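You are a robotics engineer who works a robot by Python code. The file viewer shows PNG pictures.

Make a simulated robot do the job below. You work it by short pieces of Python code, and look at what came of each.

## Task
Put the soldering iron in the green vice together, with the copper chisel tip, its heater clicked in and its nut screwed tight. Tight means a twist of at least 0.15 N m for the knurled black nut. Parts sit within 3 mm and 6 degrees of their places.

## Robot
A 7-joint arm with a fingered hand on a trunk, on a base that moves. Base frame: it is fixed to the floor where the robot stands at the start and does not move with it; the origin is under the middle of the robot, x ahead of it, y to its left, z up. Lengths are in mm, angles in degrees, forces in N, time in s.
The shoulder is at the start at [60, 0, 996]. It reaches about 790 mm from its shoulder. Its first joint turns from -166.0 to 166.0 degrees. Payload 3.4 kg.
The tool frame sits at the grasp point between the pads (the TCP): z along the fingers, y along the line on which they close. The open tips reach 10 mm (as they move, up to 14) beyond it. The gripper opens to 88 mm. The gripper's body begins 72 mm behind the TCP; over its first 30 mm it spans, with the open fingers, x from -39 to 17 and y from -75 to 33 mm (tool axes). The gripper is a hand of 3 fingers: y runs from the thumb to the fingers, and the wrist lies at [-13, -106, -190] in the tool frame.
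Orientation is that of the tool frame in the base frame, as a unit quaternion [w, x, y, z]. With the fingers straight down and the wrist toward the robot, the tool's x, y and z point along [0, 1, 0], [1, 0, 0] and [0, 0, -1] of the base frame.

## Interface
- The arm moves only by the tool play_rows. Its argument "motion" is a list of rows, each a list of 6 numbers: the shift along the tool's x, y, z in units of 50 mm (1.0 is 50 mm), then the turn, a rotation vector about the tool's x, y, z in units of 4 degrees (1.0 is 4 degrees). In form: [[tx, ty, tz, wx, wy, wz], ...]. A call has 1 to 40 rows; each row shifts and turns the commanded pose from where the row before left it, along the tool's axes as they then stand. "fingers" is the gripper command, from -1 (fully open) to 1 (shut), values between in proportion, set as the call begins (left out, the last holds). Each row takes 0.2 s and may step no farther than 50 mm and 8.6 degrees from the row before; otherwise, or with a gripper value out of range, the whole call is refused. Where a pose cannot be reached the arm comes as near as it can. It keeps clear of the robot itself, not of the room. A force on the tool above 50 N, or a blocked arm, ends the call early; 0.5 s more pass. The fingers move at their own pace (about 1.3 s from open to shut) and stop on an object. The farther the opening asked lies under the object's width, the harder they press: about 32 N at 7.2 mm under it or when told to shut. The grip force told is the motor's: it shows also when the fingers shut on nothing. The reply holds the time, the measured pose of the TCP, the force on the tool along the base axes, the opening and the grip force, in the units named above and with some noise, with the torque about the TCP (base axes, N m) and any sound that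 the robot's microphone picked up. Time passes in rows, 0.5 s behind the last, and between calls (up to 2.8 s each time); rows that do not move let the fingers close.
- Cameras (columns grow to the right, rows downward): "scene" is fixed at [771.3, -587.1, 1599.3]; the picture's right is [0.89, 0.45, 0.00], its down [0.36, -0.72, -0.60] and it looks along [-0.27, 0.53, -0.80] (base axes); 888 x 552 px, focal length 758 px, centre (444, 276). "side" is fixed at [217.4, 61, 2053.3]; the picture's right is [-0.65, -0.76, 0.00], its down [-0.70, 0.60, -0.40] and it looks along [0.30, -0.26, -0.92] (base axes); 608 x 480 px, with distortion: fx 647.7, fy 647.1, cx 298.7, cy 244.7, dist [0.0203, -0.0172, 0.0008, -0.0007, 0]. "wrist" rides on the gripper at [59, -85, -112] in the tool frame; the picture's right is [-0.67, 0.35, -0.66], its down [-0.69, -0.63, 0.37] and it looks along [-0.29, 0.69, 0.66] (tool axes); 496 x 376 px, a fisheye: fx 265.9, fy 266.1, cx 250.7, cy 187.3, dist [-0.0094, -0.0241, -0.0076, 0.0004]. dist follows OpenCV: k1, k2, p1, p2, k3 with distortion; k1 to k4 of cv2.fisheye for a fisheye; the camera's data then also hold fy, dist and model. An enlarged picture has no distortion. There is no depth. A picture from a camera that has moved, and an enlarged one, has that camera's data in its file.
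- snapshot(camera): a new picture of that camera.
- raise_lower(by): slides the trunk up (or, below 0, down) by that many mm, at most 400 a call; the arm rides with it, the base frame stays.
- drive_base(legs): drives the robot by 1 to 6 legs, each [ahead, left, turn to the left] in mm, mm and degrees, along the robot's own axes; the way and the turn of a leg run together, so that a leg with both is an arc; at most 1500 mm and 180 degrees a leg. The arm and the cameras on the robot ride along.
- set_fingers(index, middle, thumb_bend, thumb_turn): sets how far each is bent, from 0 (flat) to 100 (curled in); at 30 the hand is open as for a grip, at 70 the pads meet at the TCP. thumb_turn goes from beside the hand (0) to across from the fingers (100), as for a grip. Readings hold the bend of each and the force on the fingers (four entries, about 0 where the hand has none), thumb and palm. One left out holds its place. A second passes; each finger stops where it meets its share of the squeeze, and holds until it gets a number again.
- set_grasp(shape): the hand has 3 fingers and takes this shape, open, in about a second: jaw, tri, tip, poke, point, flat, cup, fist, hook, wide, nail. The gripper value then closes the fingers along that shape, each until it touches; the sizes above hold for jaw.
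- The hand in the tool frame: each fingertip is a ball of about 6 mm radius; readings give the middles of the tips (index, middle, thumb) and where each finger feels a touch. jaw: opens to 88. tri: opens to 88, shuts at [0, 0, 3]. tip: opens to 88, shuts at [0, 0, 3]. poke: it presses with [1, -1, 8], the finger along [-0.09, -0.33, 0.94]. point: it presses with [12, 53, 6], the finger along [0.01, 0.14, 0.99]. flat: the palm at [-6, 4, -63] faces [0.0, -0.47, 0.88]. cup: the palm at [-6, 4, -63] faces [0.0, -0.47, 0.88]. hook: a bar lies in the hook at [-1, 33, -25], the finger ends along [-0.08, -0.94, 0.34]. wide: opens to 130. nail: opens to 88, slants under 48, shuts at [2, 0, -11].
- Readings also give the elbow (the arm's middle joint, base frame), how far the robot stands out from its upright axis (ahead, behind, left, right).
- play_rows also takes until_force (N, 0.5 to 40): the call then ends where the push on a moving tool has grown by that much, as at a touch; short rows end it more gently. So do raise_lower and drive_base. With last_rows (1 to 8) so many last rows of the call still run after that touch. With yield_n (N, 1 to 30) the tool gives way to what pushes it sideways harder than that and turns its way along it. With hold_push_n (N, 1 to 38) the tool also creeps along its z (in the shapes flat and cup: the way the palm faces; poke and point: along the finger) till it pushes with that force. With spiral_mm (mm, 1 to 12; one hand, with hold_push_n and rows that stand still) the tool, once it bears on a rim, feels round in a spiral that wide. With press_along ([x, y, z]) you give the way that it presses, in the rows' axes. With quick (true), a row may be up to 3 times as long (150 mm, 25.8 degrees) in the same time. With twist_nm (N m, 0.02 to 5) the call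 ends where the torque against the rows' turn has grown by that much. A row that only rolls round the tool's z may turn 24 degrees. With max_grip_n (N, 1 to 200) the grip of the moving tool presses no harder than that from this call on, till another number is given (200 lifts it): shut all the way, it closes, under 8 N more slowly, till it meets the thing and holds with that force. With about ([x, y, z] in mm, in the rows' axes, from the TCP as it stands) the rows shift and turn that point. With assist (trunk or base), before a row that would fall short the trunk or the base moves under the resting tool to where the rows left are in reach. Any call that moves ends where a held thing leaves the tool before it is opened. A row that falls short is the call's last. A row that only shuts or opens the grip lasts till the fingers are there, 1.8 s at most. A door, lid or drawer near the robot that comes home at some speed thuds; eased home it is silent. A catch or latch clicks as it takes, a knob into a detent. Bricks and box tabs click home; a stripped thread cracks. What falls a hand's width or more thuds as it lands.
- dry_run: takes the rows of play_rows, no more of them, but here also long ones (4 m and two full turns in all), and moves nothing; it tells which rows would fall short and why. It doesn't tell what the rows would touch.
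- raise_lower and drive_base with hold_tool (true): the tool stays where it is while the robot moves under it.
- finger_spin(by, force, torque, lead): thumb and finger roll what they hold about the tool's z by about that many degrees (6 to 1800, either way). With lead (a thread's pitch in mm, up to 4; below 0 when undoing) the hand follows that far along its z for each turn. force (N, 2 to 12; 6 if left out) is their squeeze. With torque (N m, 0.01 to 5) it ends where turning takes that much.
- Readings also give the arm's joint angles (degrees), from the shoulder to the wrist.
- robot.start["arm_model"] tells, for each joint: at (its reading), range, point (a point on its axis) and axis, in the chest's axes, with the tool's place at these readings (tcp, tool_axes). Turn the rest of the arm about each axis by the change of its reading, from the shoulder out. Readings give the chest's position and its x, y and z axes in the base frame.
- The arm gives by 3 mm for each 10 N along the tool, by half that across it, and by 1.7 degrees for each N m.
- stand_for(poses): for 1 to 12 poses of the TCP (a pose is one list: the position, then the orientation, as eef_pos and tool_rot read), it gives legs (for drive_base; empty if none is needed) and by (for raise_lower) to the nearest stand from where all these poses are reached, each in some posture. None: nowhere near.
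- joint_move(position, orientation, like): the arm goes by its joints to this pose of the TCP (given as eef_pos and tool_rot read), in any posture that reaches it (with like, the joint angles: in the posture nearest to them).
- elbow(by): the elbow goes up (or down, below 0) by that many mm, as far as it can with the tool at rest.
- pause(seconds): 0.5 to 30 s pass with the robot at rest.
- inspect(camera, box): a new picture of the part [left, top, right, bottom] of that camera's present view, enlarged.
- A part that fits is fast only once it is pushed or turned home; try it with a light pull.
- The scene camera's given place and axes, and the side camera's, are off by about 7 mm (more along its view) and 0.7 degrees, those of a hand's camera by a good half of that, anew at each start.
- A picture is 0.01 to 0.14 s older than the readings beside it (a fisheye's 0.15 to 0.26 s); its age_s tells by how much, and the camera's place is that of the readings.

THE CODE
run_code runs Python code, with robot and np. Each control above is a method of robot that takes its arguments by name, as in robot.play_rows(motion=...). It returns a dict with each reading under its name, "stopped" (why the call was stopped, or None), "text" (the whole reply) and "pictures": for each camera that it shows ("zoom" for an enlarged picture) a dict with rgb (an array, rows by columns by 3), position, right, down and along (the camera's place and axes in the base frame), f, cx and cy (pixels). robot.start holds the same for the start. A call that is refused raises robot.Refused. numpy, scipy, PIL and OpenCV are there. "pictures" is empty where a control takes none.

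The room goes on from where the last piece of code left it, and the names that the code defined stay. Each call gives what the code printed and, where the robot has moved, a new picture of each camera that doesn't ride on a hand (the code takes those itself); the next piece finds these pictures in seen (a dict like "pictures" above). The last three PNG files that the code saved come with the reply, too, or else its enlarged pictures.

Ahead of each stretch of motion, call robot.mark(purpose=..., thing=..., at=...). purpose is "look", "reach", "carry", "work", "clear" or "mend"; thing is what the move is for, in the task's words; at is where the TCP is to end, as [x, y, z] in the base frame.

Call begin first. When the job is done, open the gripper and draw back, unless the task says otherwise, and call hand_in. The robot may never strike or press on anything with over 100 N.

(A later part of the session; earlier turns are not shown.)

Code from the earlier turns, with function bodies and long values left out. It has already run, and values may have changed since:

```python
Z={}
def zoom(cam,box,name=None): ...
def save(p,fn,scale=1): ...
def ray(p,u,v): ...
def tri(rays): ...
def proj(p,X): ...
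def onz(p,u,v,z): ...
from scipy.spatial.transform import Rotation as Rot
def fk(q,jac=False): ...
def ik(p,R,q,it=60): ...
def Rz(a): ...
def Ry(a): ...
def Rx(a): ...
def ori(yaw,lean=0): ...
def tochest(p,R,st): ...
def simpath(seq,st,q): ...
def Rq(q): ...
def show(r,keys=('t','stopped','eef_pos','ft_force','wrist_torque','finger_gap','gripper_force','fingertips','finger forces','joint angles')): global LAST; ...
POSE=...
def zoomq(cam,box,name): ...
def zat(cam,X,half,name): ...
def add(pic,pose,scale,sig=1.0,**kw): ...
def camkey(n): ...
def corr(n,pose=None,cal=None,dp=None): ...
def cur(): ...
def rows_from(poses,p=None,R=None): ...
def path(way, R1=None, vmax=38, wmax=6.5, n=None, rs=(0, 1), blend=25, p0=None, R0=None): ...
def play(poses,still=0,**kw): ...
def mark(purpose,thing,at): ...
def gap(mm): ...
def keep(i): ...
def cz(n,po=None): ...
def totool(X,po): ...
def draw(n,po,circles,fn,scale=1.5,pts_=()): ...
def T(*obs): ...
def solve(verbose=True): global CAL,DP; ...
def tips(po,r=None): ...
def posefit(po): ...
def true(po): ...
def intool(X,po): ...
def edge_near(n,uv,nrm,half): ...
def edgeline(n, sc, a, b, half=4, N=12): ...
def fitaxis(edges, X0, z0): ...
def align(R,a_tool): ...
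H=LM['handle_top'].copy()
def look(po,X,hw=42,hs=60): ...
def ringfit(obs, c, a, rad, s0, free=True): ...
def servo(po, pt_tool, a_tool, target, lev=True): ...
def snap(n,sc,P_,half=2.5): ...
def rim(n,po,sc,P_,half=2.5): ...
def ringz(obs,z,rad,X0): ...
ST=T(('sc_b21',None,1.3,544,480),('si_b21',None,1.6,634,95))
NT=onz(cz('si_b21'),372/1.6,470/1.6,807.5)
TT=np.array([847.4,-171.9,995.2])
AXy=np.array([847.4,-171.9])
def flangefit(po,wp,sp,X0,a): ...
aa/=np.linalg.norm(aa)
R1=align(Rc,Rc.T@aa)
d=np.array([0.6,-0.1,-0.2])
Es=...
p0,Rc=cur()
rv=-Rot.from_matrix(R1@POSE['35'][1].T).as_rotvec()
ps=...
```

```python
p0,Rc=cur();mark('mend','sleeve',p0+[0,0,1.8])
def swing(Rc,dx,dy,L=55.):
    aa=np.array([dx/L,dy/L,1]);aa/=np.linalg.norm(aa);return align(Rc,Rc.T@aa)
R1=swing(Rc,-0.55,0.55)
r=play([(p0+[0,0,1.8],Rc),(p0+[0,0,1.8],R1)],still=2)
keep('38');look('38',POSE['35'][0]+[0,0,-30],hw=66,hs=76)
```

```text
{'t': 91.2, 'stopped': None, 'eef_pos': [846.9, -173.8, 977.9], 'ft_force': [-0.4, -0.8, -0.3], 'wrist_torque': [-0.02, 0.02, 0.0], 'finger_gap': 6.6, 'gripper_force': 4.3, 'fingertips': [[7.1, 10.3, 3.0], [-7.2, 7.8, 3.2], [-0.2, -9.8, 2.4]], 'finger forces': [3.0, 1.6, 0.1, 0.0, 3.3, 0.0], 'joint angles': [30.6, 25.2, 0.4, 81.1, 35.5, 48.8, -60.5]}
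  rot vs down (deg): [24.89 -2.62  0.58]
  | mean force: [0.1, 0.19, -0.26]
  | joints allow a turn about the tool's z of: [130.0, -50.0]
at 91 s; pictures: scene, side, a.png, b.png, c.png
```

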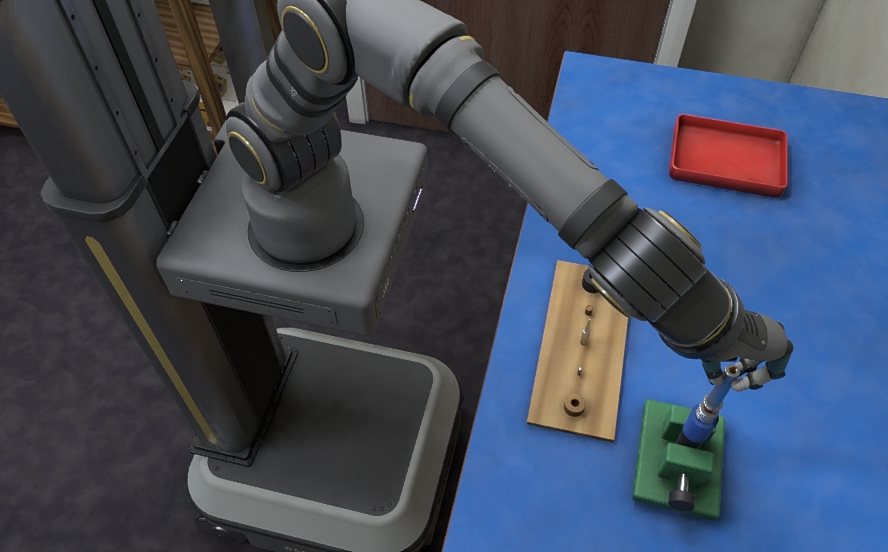

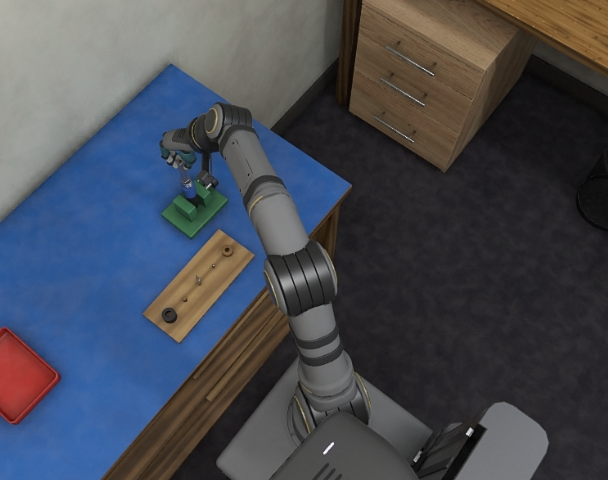

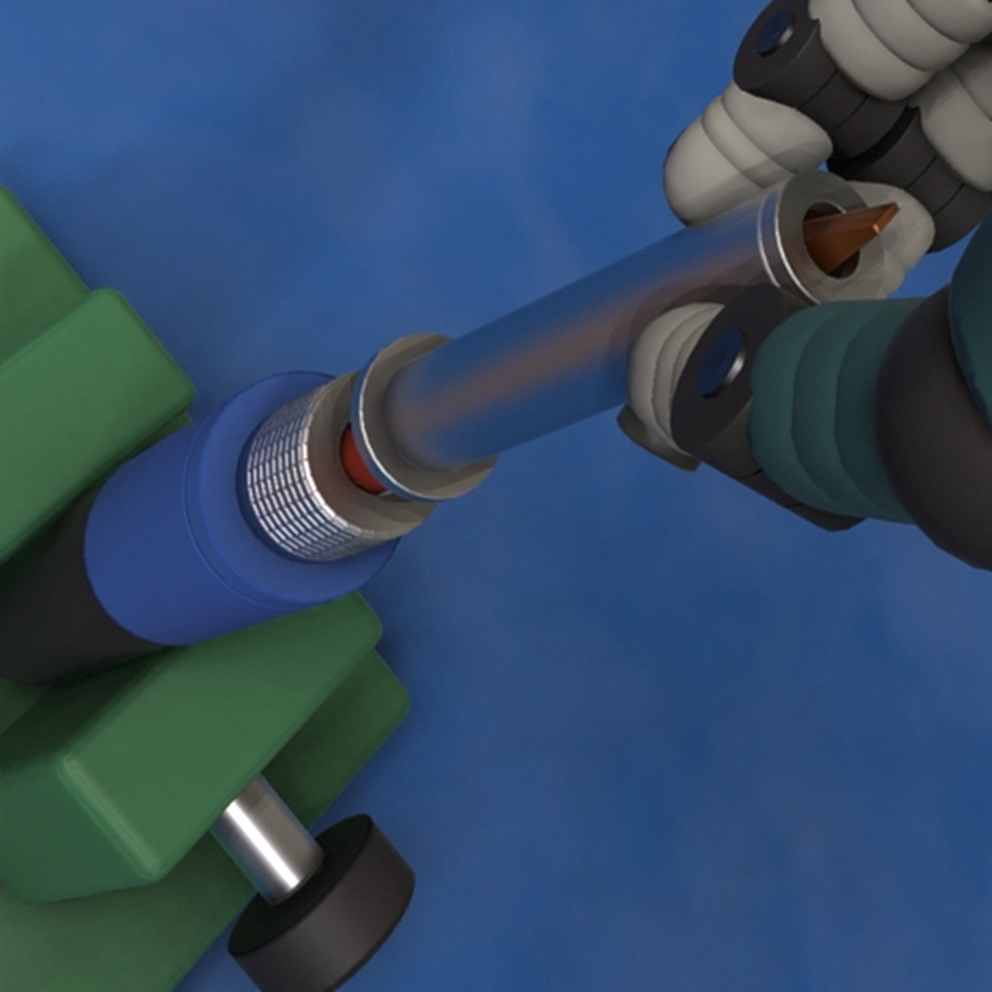

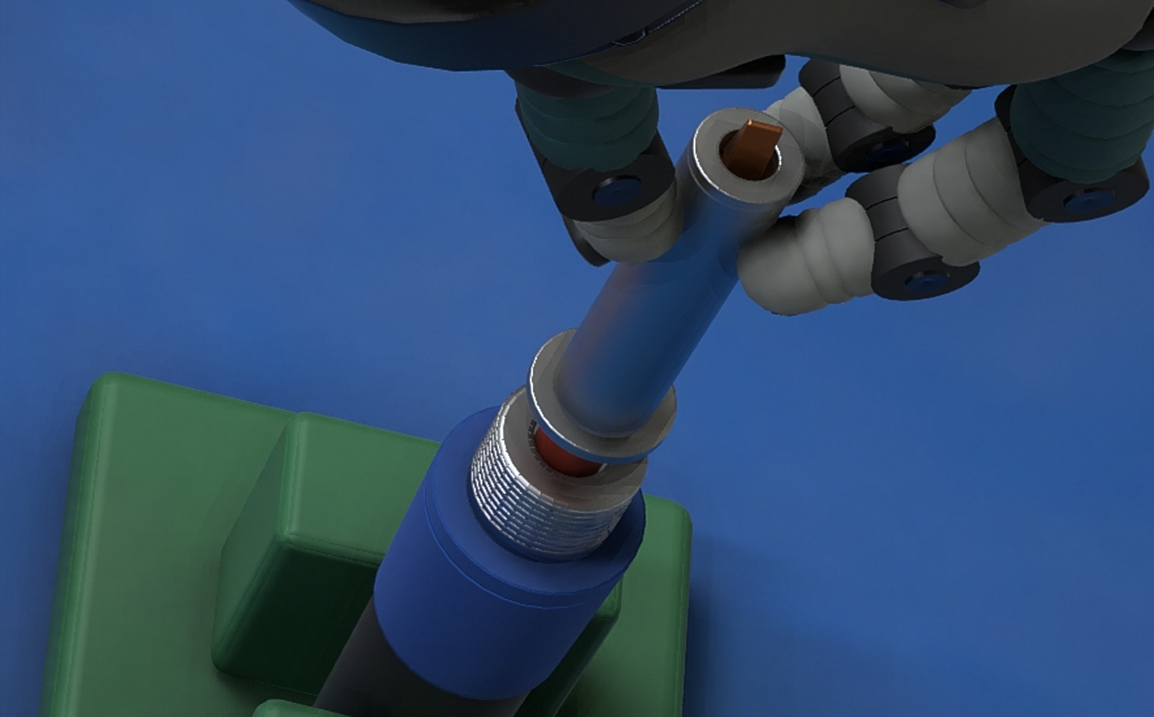

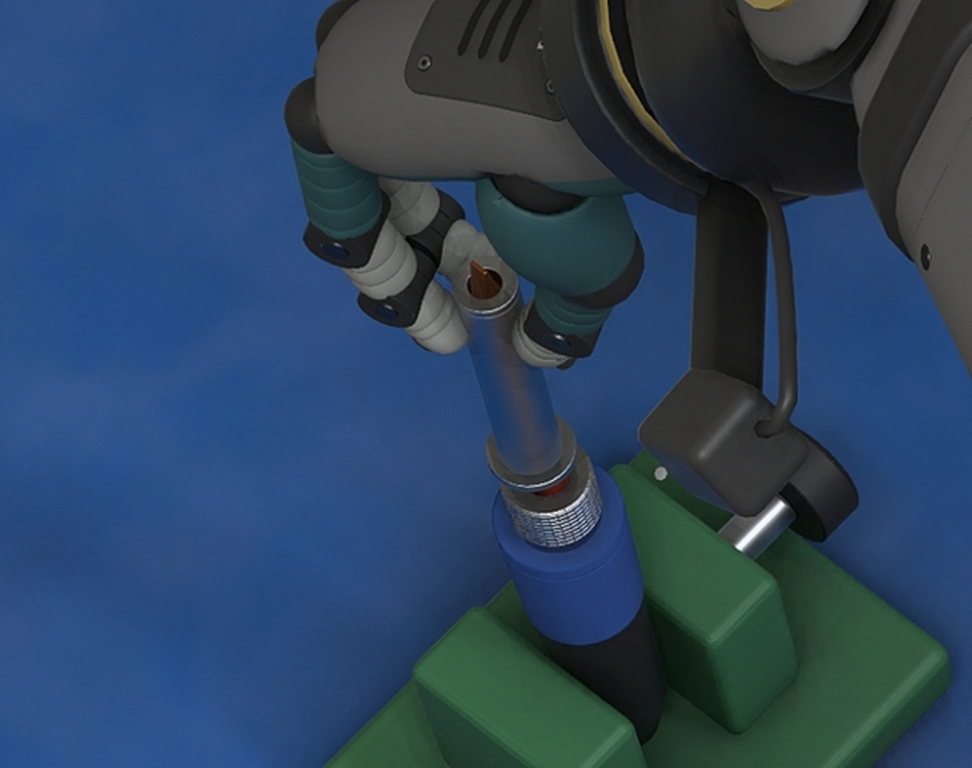

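```python
f=T(('sc_38',None,1.3,603,391),('si_38',None,1.6,531,449));s=T(('sc_38',None,1.3,750,155),('si_38',None,1.6,484,284));t=T(('sc_38',None,1.3,765,125),('si_38',None,1.6,477,264))
def autoring(n,po,C,rad,angs,half=2.5,ax=(0,0,1.)):
    c=cz(n,po);out=[]
    for t in np.radians(angs):
        X=C+rad*np.array([np.cos(t),np.sin(t),0]);X2=C+rad*np.array([np.cos(t+.01),np.sin(t+.01),0])
        u=proj(c,X);d=proj(c,X2)-u;d/=np.linalg.norm(d)
        q,g=edge_near(n,u,np.array([-d[1],d[0]]),half);out.append((n,po,1,q[0],q[1]))
    return out
add('w38','38',2,1.0,handle_top=(373,454));add('si_38','38',1.6,1.0,T_s1=(425,63));posefit('38')
Es=[('w38','38',edgeline('w38',2,(460,336),(680,232)),6.47),('w38','38',edgeline('w38',2,(505,451),(618,404)),6.47),
   ('sc_38',None,edgeline('sc_38',1.3,(580,322),(614,267)),6.47),('sc_38',None,edgeline('sc_38',1.3,(676,377),(733,287)),6.47)]
c,a=fitaxis(Es,TT,921.5)
cs=[(f,9.0),(H,9.5),(H,4.85)]
draw('w38','38',cs,'a.png',2);draw('sc_38',None,cs,'b.png',1.3);draw('si_38',None,cs,'c.png',1.6)
```

```text
[ 847.4 -170.9  924.2] [0.04 0.04]
[ 847.4 -172.3  988.1] [0.02 0.02]
[ 847.3 -172.3  995.4] [0.26 0.26]
pose 38 [ 0.28  0.47  0.1  -0.03 -0.24 -0.  ]
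   []
axis at z 921.5 [ 847.5  -171.12] tilt deg [-0.18 -1.18] res [-0.02, -0.02, -0.02, -0.02]
at 91 s; pictures: a.png, b.png, c.png
```

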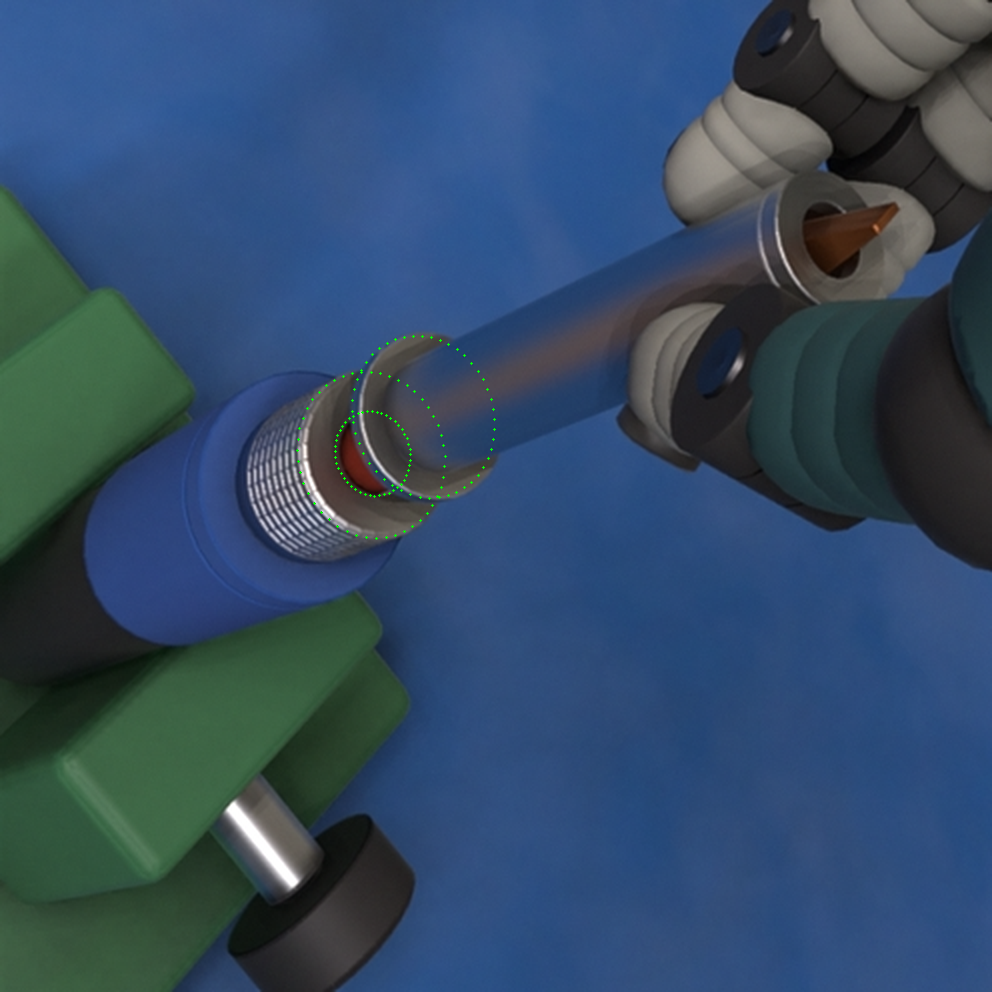

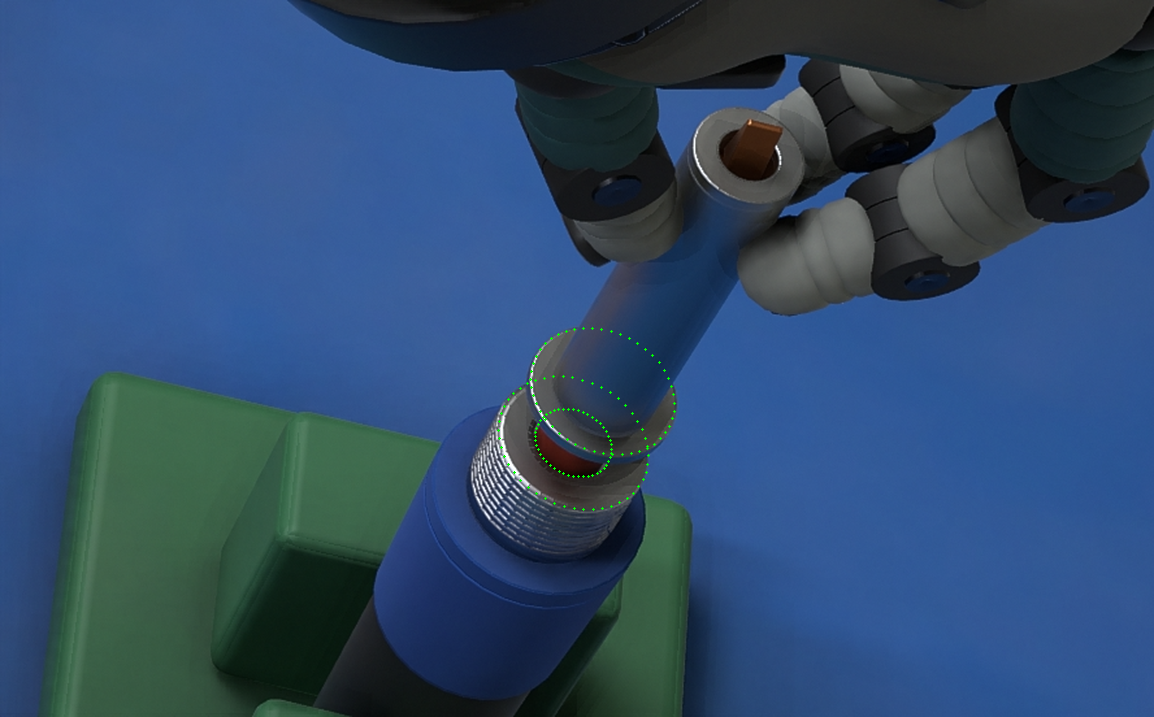

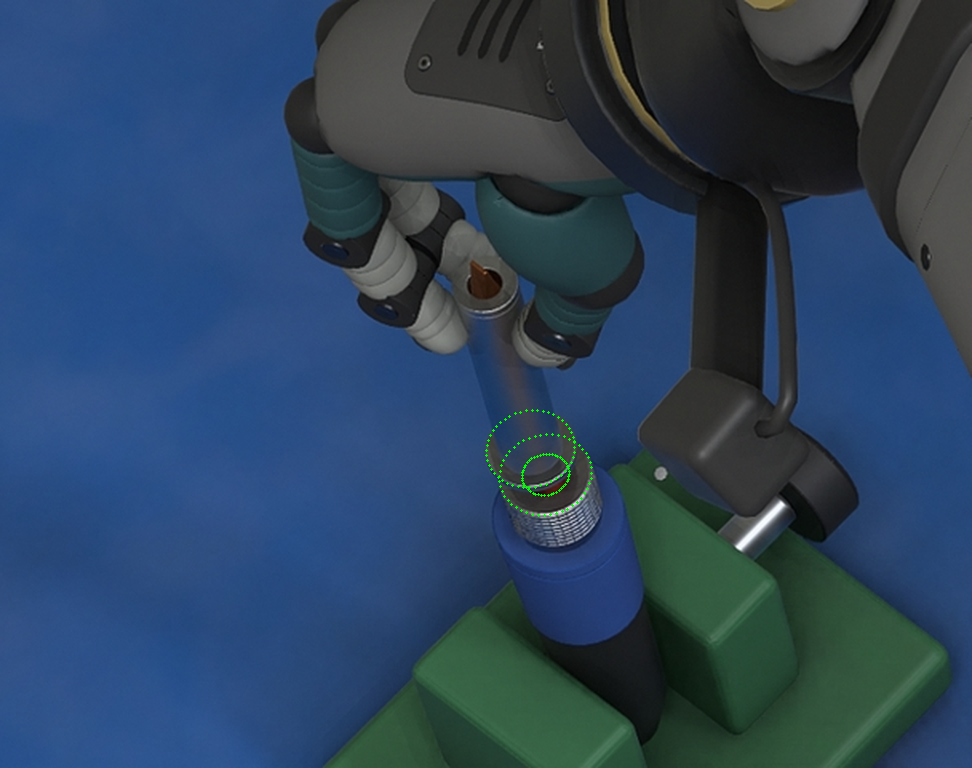

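```python
p0,Rc=cur()
R1=swing(Rc,-0.05,-0.8)
r=play([(p0,R1)],still=2)
keep('39');look('39',POSE['35'][0]+[0,0,-30],hw=66,hs=76)
def flange(po,f0):
    ob=autoring('sc_'+po,None,f0,9.0,list(range(125,171,9))+list(range(-20,16,7)),3)
    return ob
```

```text
{'t': 91.8, 'stopped': None, 'eef_pos': [846.1, -173.6, 976.3], 'ft_force': [0.2, 0.1, -1.1], 'wrist_torque': [-0.01, -0.03, -0.03], 'finger_gap': 6.6, 'gripper_force': 4.4, 'fingertips': [[7.1, 10.3, 3.0], [-7.2, 7.8, 3.2], [-0.2, -9.8, 2.4]], 'finger forces': [3.0, 1.7, 0.1, 0.1, 3.2, 0.0], 'joint angles': [30.1, 25.3, 0.1, 80.8, 34.6, 48.6, -59.8]}
  rot vs down (deg): [24.9  -2.04  0.21]
  | mean force: [0.2, -0.29, -0.3]
  | joints allow a turn about the tool's z of: [130.0, -50.0]
at 92 s; pictures: scene, side, a.png, b.png, c.png
```

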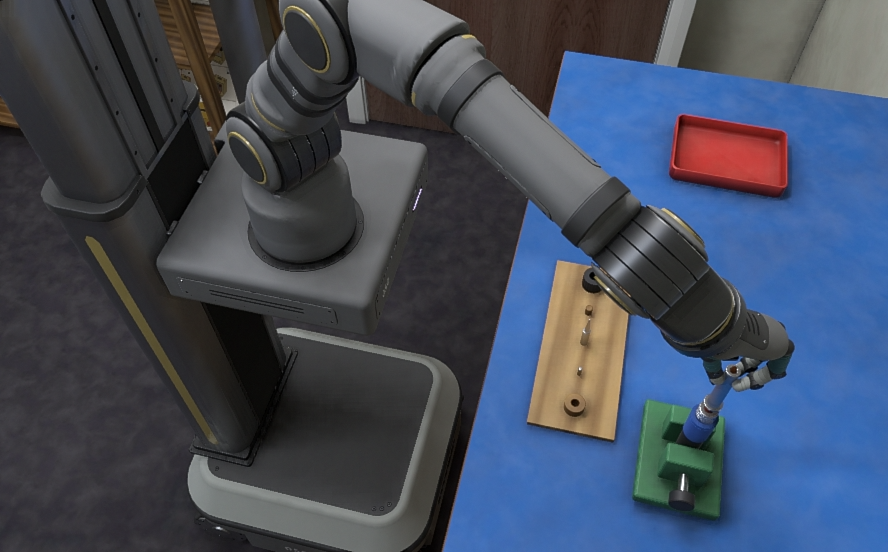

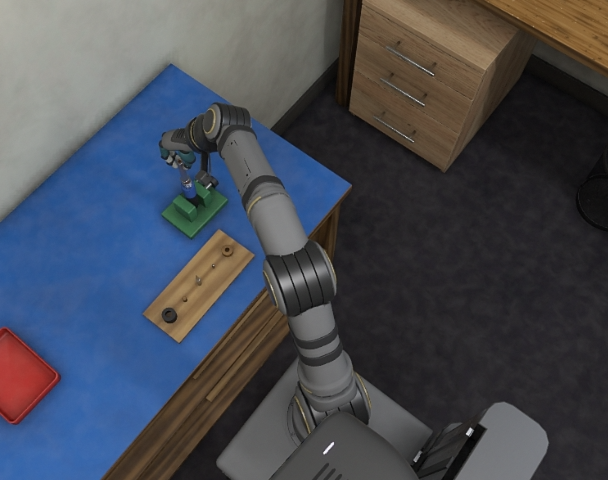

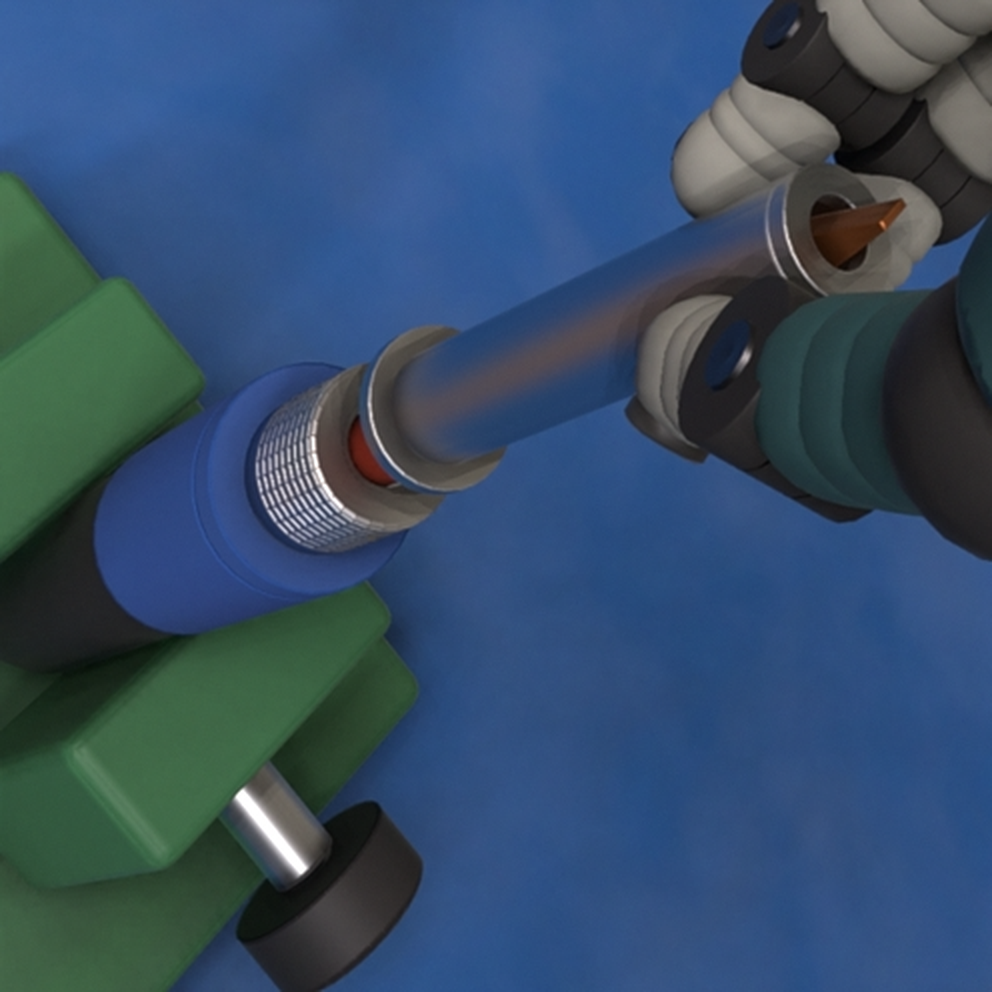

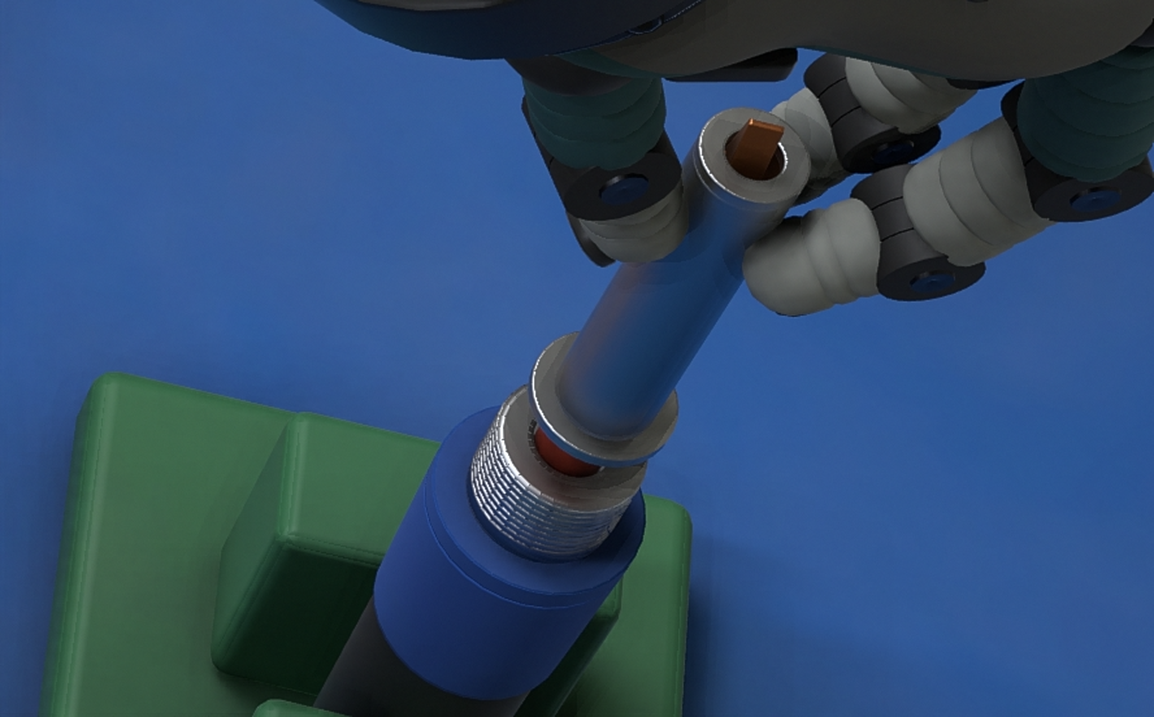

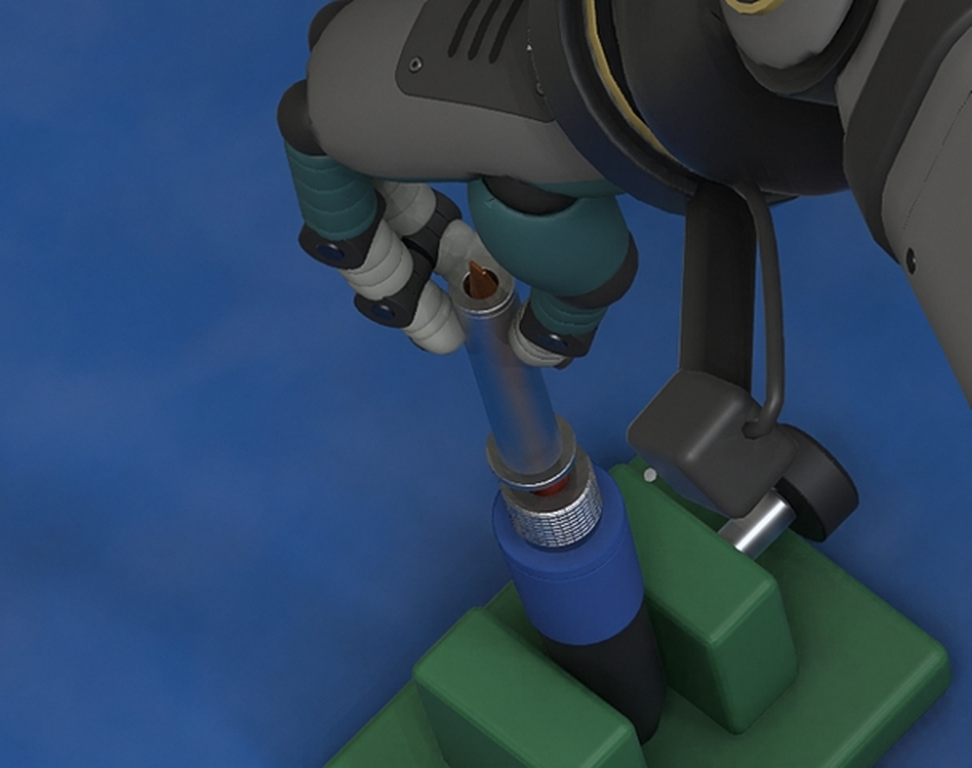

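```python
f=T(('sc_39',None,1.3,605.5,395.5),('si_39',None,1.6,531.5,447.5));s=T(('sc_39',None,1.3,755,155),('si_39',None,1.6,481,284))
p0,Rc=cur()
R1=swing(Rc,0,-0.5)
r=play([(p0+[-0.35,-0.15,0],swing(Rc,0,-0.25)),(p0+[-0.7,-0.3,-0.1],R1)],still=2)
keep('40');look('40',POSE['35'][0]+[0,0,-30],hw=66,hs=76)
```

```text
[ 847.8 -171.2  923.9] [0.09 0.09]
[ 848.  -171.8  987.9] [0.05 0.05]
{'t': 92.7, 'stopped': None, 'eef_pos': [845.6, -174.0, 978.0], 'ft_force': [0.2, -0.1, -0.8], 'wrist_torque': [0.0, 0.01, -0.02], 'finger_gap': 6.6, 'gripper_force': 4.1, 'fingertips': [[7.1, 10.3, 3.0], [-7.2, 7.8, 3.2], [-0.2, -9.8, 2.4]], 'finger forces': [2.9, 1.7, 0.1, 0.0, 3.1, 0.0], 'joint angles': [29.7, 25.0, -0.1, 81.1, 33.8, 48.4, -59.5]}
  rot vs down (deg): [24.75 -1.58 -0.35]
  | mean force: [-0.66, 0.16, -0.14]
  | joints allow a turn about the tool's z of: [130.0, -50.0]
at 93 s; pictures: scene, side, a.png, b.png, c.png
```

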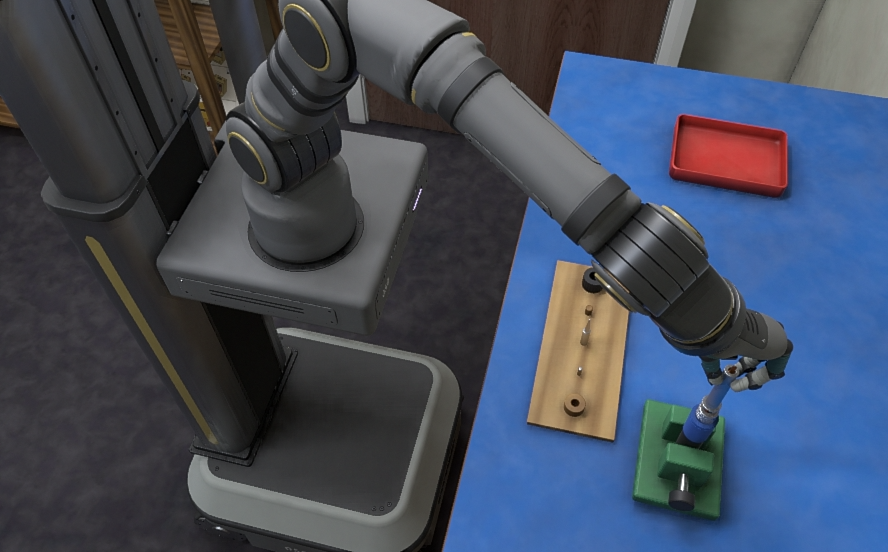

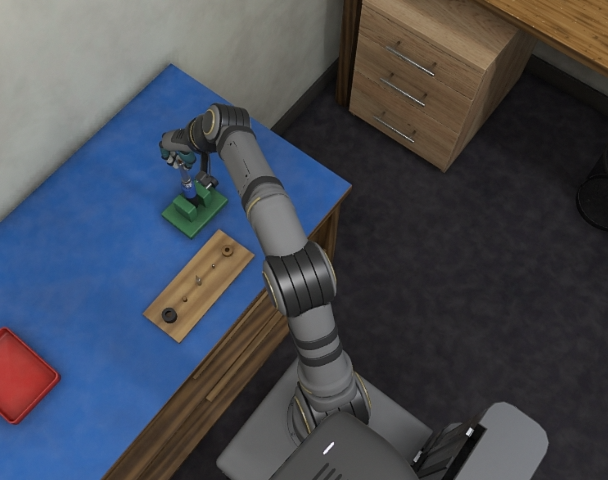

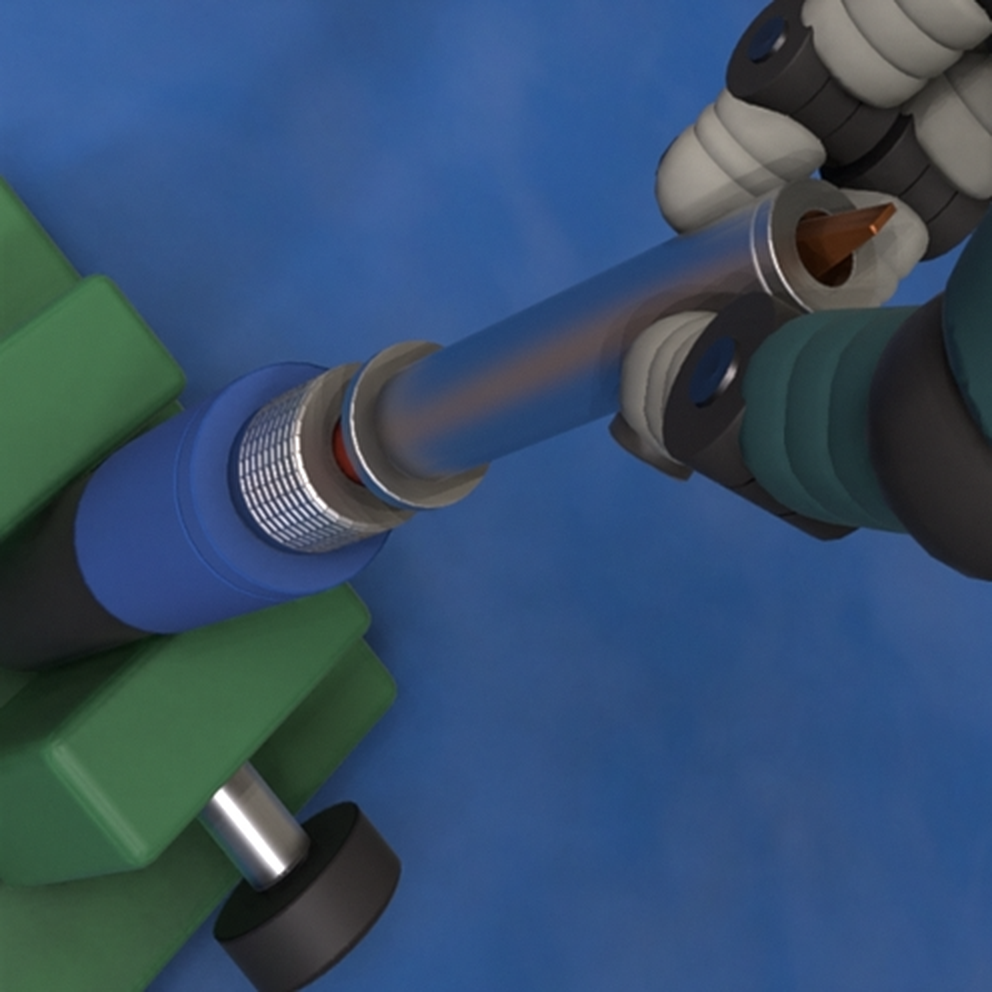

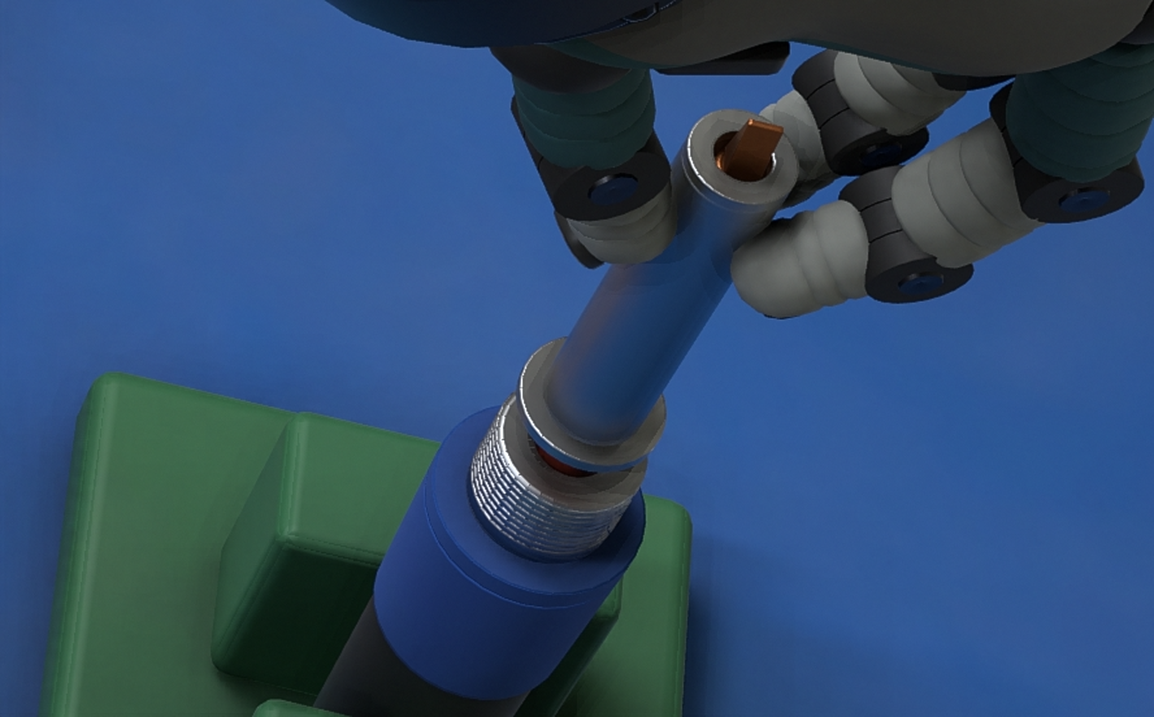

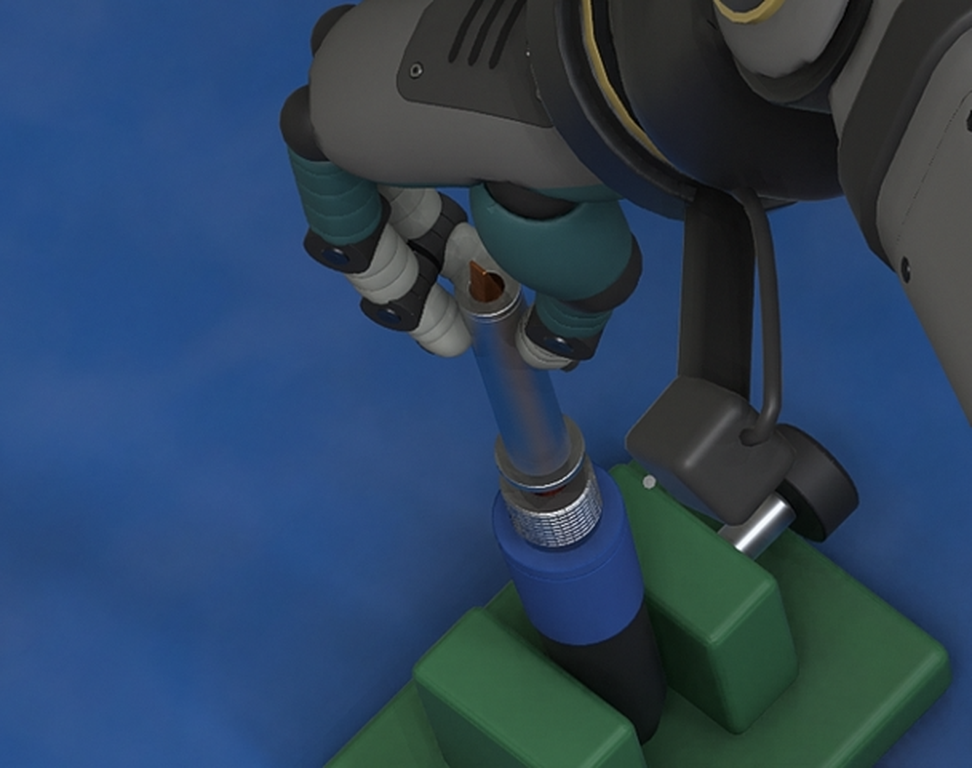

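```python
f=T(('sc_40',None,1.3,593.5,400),('si_40',None,1.6,540,450));s=T(('sc_40',None,1.3,744,157),('si_40',None,1.6,487,287))
p0,Rc=cur();mark('carry','sleeve',p0+[0.4,0,-10])
ps=[(p0+[0.35,0.05,0],Rc),(p0+[0.4,0.05,-0.2],Rc)]+[(p0+[0.45,0.05,-d],Rc) for d in(0.6,1.2,2,3,4.5,6.5,8.5,10,11,12,13,14)]
r=play(ps,still=1,until_force=3)
keep('41');look('41',POSE['35'][0]+[0,0,-30],hw=66,hs=76)
```

```text
[ 846.6 -172.3  923.4] [0.18 0.18]
[ 846.9 -172.4  987.5] [0.06 0.06]
{'t': 96.3, 'stopped': "stopped in row 15: the force on the tool changed by as much as was asked; the commanded pose now lies on the row's line, as far along as the tool got", 'eef_pos': [848.1, -173.7, 967.0], 'ft_force': [-0.1, -0.4, 1.1], 'wrist_torque': [-0.02, -0.01, -0.02], 'finger_gap': 6.8, 'gripper_force': 5.2, 'fingertips': [[7.1, 10.3, 3.0], [-7.2, 7.8, 3.2], [0.1, -8.9, 1.8]], 'finger forces': [3.5, 2.5, 0.0, 0.0, 4.3, 0.0], 'joint angles': [30.0, 25.6, 0.3, 82.2, 34.5, 46.9, -60.7]}
  rot vs down (deg): [24.75 -1.58 -0.35]
  | joints allow a turn about the tool's z of: [130.0, -50.0]
at 96 s; pictures: scene, side, a.png, b.png, c.png
```

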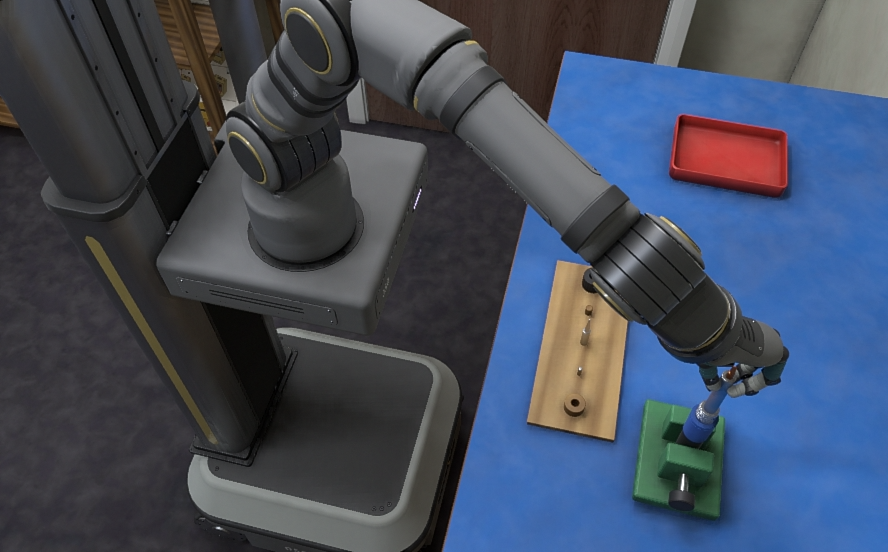

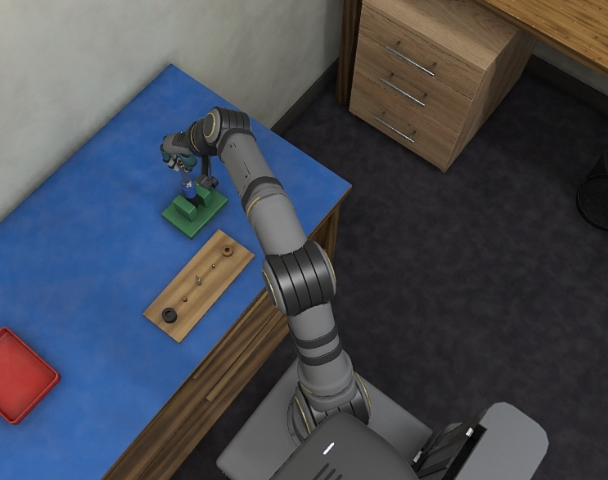

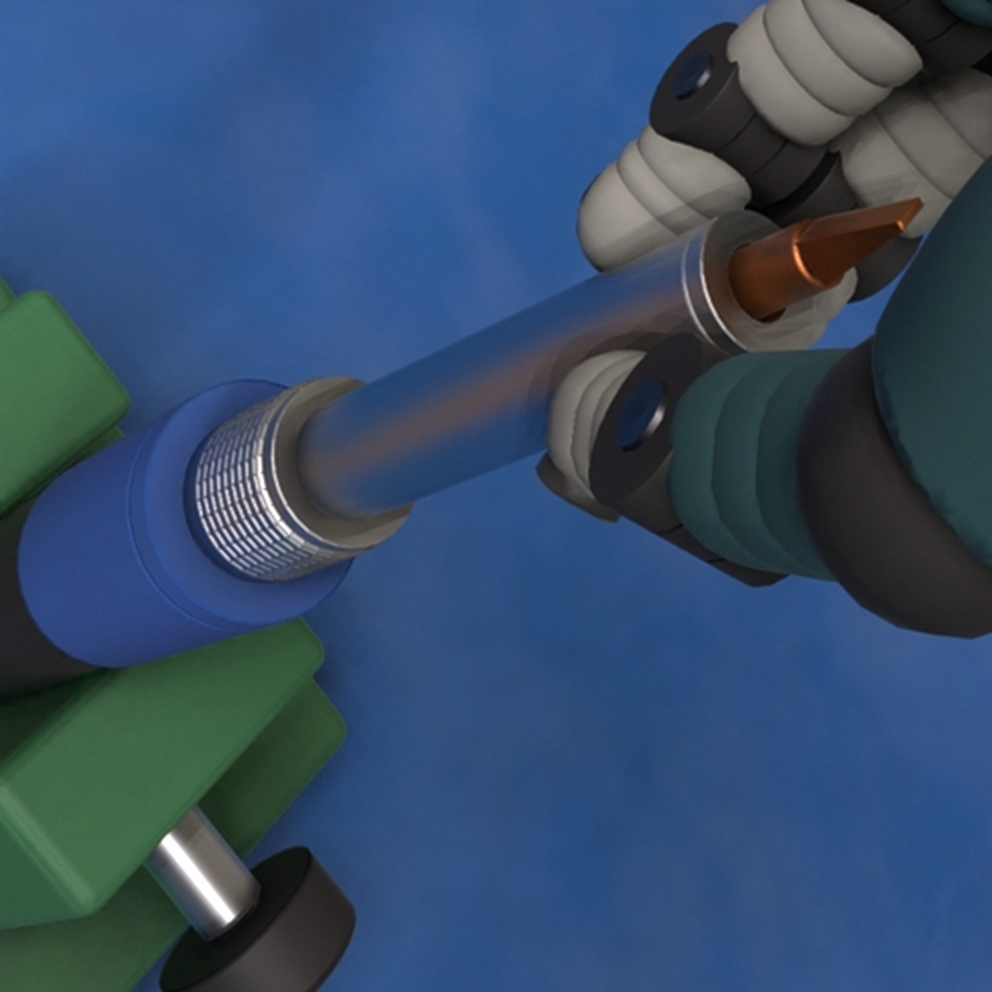

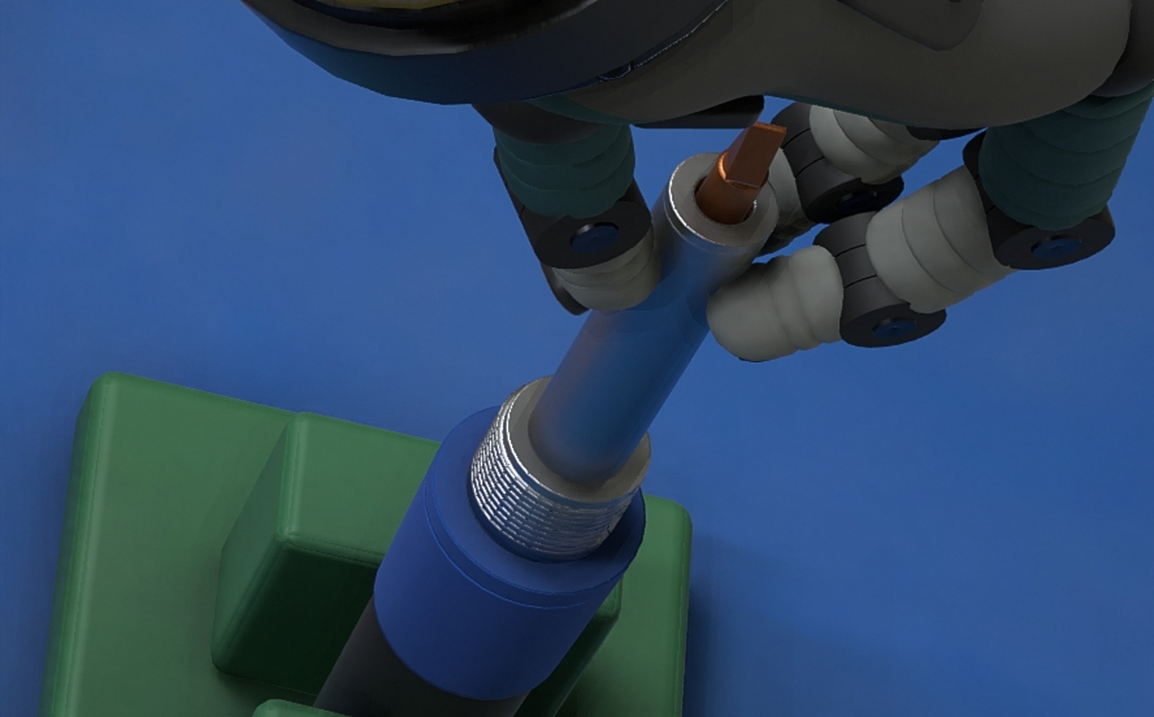

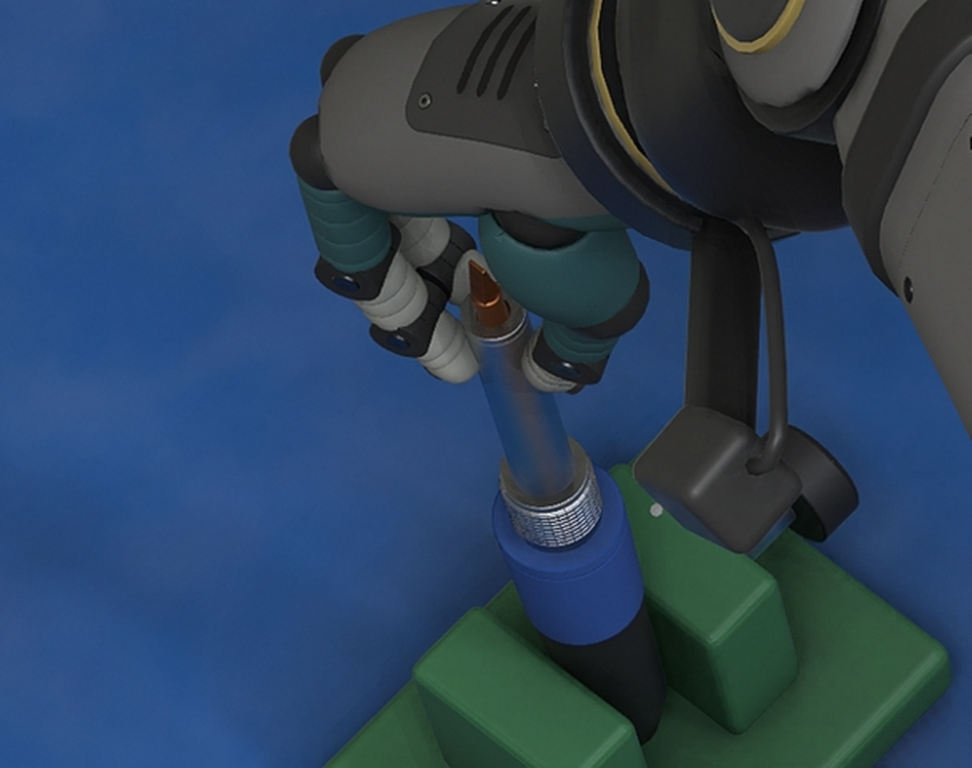

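```python
p,R=cur(); print(p,R)
print(H,NT,ST,AXy)
```

```text
[ 848.1 -173.7  967. ] [[-0.41857485  0.90776195  0.0276287 ]
 [ 0.90816207  0.41857485  0.00606191]
 [-0.00606191  0.0276287  -0.99959987]]
[ 847.36273957 -172.21191575  911.79069607] [680.73513378  11.27109265 807.5       ] [700.37848442 -76.43399386 840.20296362] [ 847.4 -171.9]
at 96 s; pictures: none, as the robot has not moved
```

```python
p,R=cur()
AX=np.array([847.35,-172.1])
def dr(poses):
    r=robot.dry_run(motion=rows_from(poses));print(r['text'][:900]);return r
for y0 in (25,40,55,70):
    ps=[(p+[0,0,51],R),(np.r_[NT[:2],860],ori(y0,28)),(np.r_[NT[:2],804],ori(y0,28)),(np.r_[NT[:2],900],ori(y0,28)),(np.r_[AX,1020],ori(y0,28)),(np.r_[AX,912],ori(y0,28))]
    ps+=[(np.r_[AX,912],ori(y,28)) for y in np.arange(y0-10,-181,-10)]
    print(y0,len(ps));dr(ps)
```

```text
25 26
would fall short: row 24, 25, 26 (row 24: joint 6 at its end (1 is at the shoulder); short by 1.0 mm and 5.0 degrees; no clear posture reaches the last pose from here; it does with the base 100.0 mm ahead and 0.0 to the left; it does with the tool turned by [2.0, -26.0, 14.0] degrees about the base axes; with assist the robot looks for a place from which the rows are in reach)
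fingertips at the last pose, as now bent (base frame): [[837.0, -181.0, 912.0], [838.0, -169.0, 905.0], [856.0, -173.0, 909.0]]
40 28
would fall short: row 5, 26, 27, 28 (row 5: the arm is stretched; short by 11.0 mm and 0.0 degrees; no clear posture reaches the last pose from here; it does with the base 200.0 mm ahead and 0.0 to the left; it does with the tool turned by [0.0, -26.0, 14.0] degrees about the base axes; with assist the robot looks for a place from which the rows are in reach)
fingertips at the last pose, as now bent (base frame): [[837.0, -180.0, 912.0], [839.0, -168.0, 905.0], [856.0, -174.0, 909.0]]
55 29
would fall short: row 5, 6, 7, 27, 28, 29 (row 5: the arm is stretched; short by 47.0 mm and 0.0 degrees; no clear posture reaches the last pose from here; it does with the base 100.0 mm ahead and 0.0 to the left; it does with the tool turned by [2.0, -26.0, 14.0] degrees about the base axes; with assist the robot looks for a place from which the rows are in reach)
fingertips at the last pose, as now bent (base frame): [[837.0, -181.0, 912.0], [838.0, -168.0, 905.0], [856.0, -173.0, 909.0]]
70 31
would fall short: row 5, 6, 7, 8, 29, 30, 31 (row 5: joint 6 at its end (1 is at the shoulder); short by 81.0 mm and 0.0 degrees; no clear posture reaches the last pose from here; it does with the base 200.0 mm ahead and 0.0 to the left; it does with the tool turned by [0.0, -26.0, 14.0] degrees about the base axes; with assist the robot looks for a place from which the rows are in reach)
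fingertips at the last pose, as now bent (base frame): [[837.0, -180.0, 912.0], [839.0, -168.0, 905.0], [856.0, -173.0, 909.0]]
at 96 s; pictures: scene, side
```

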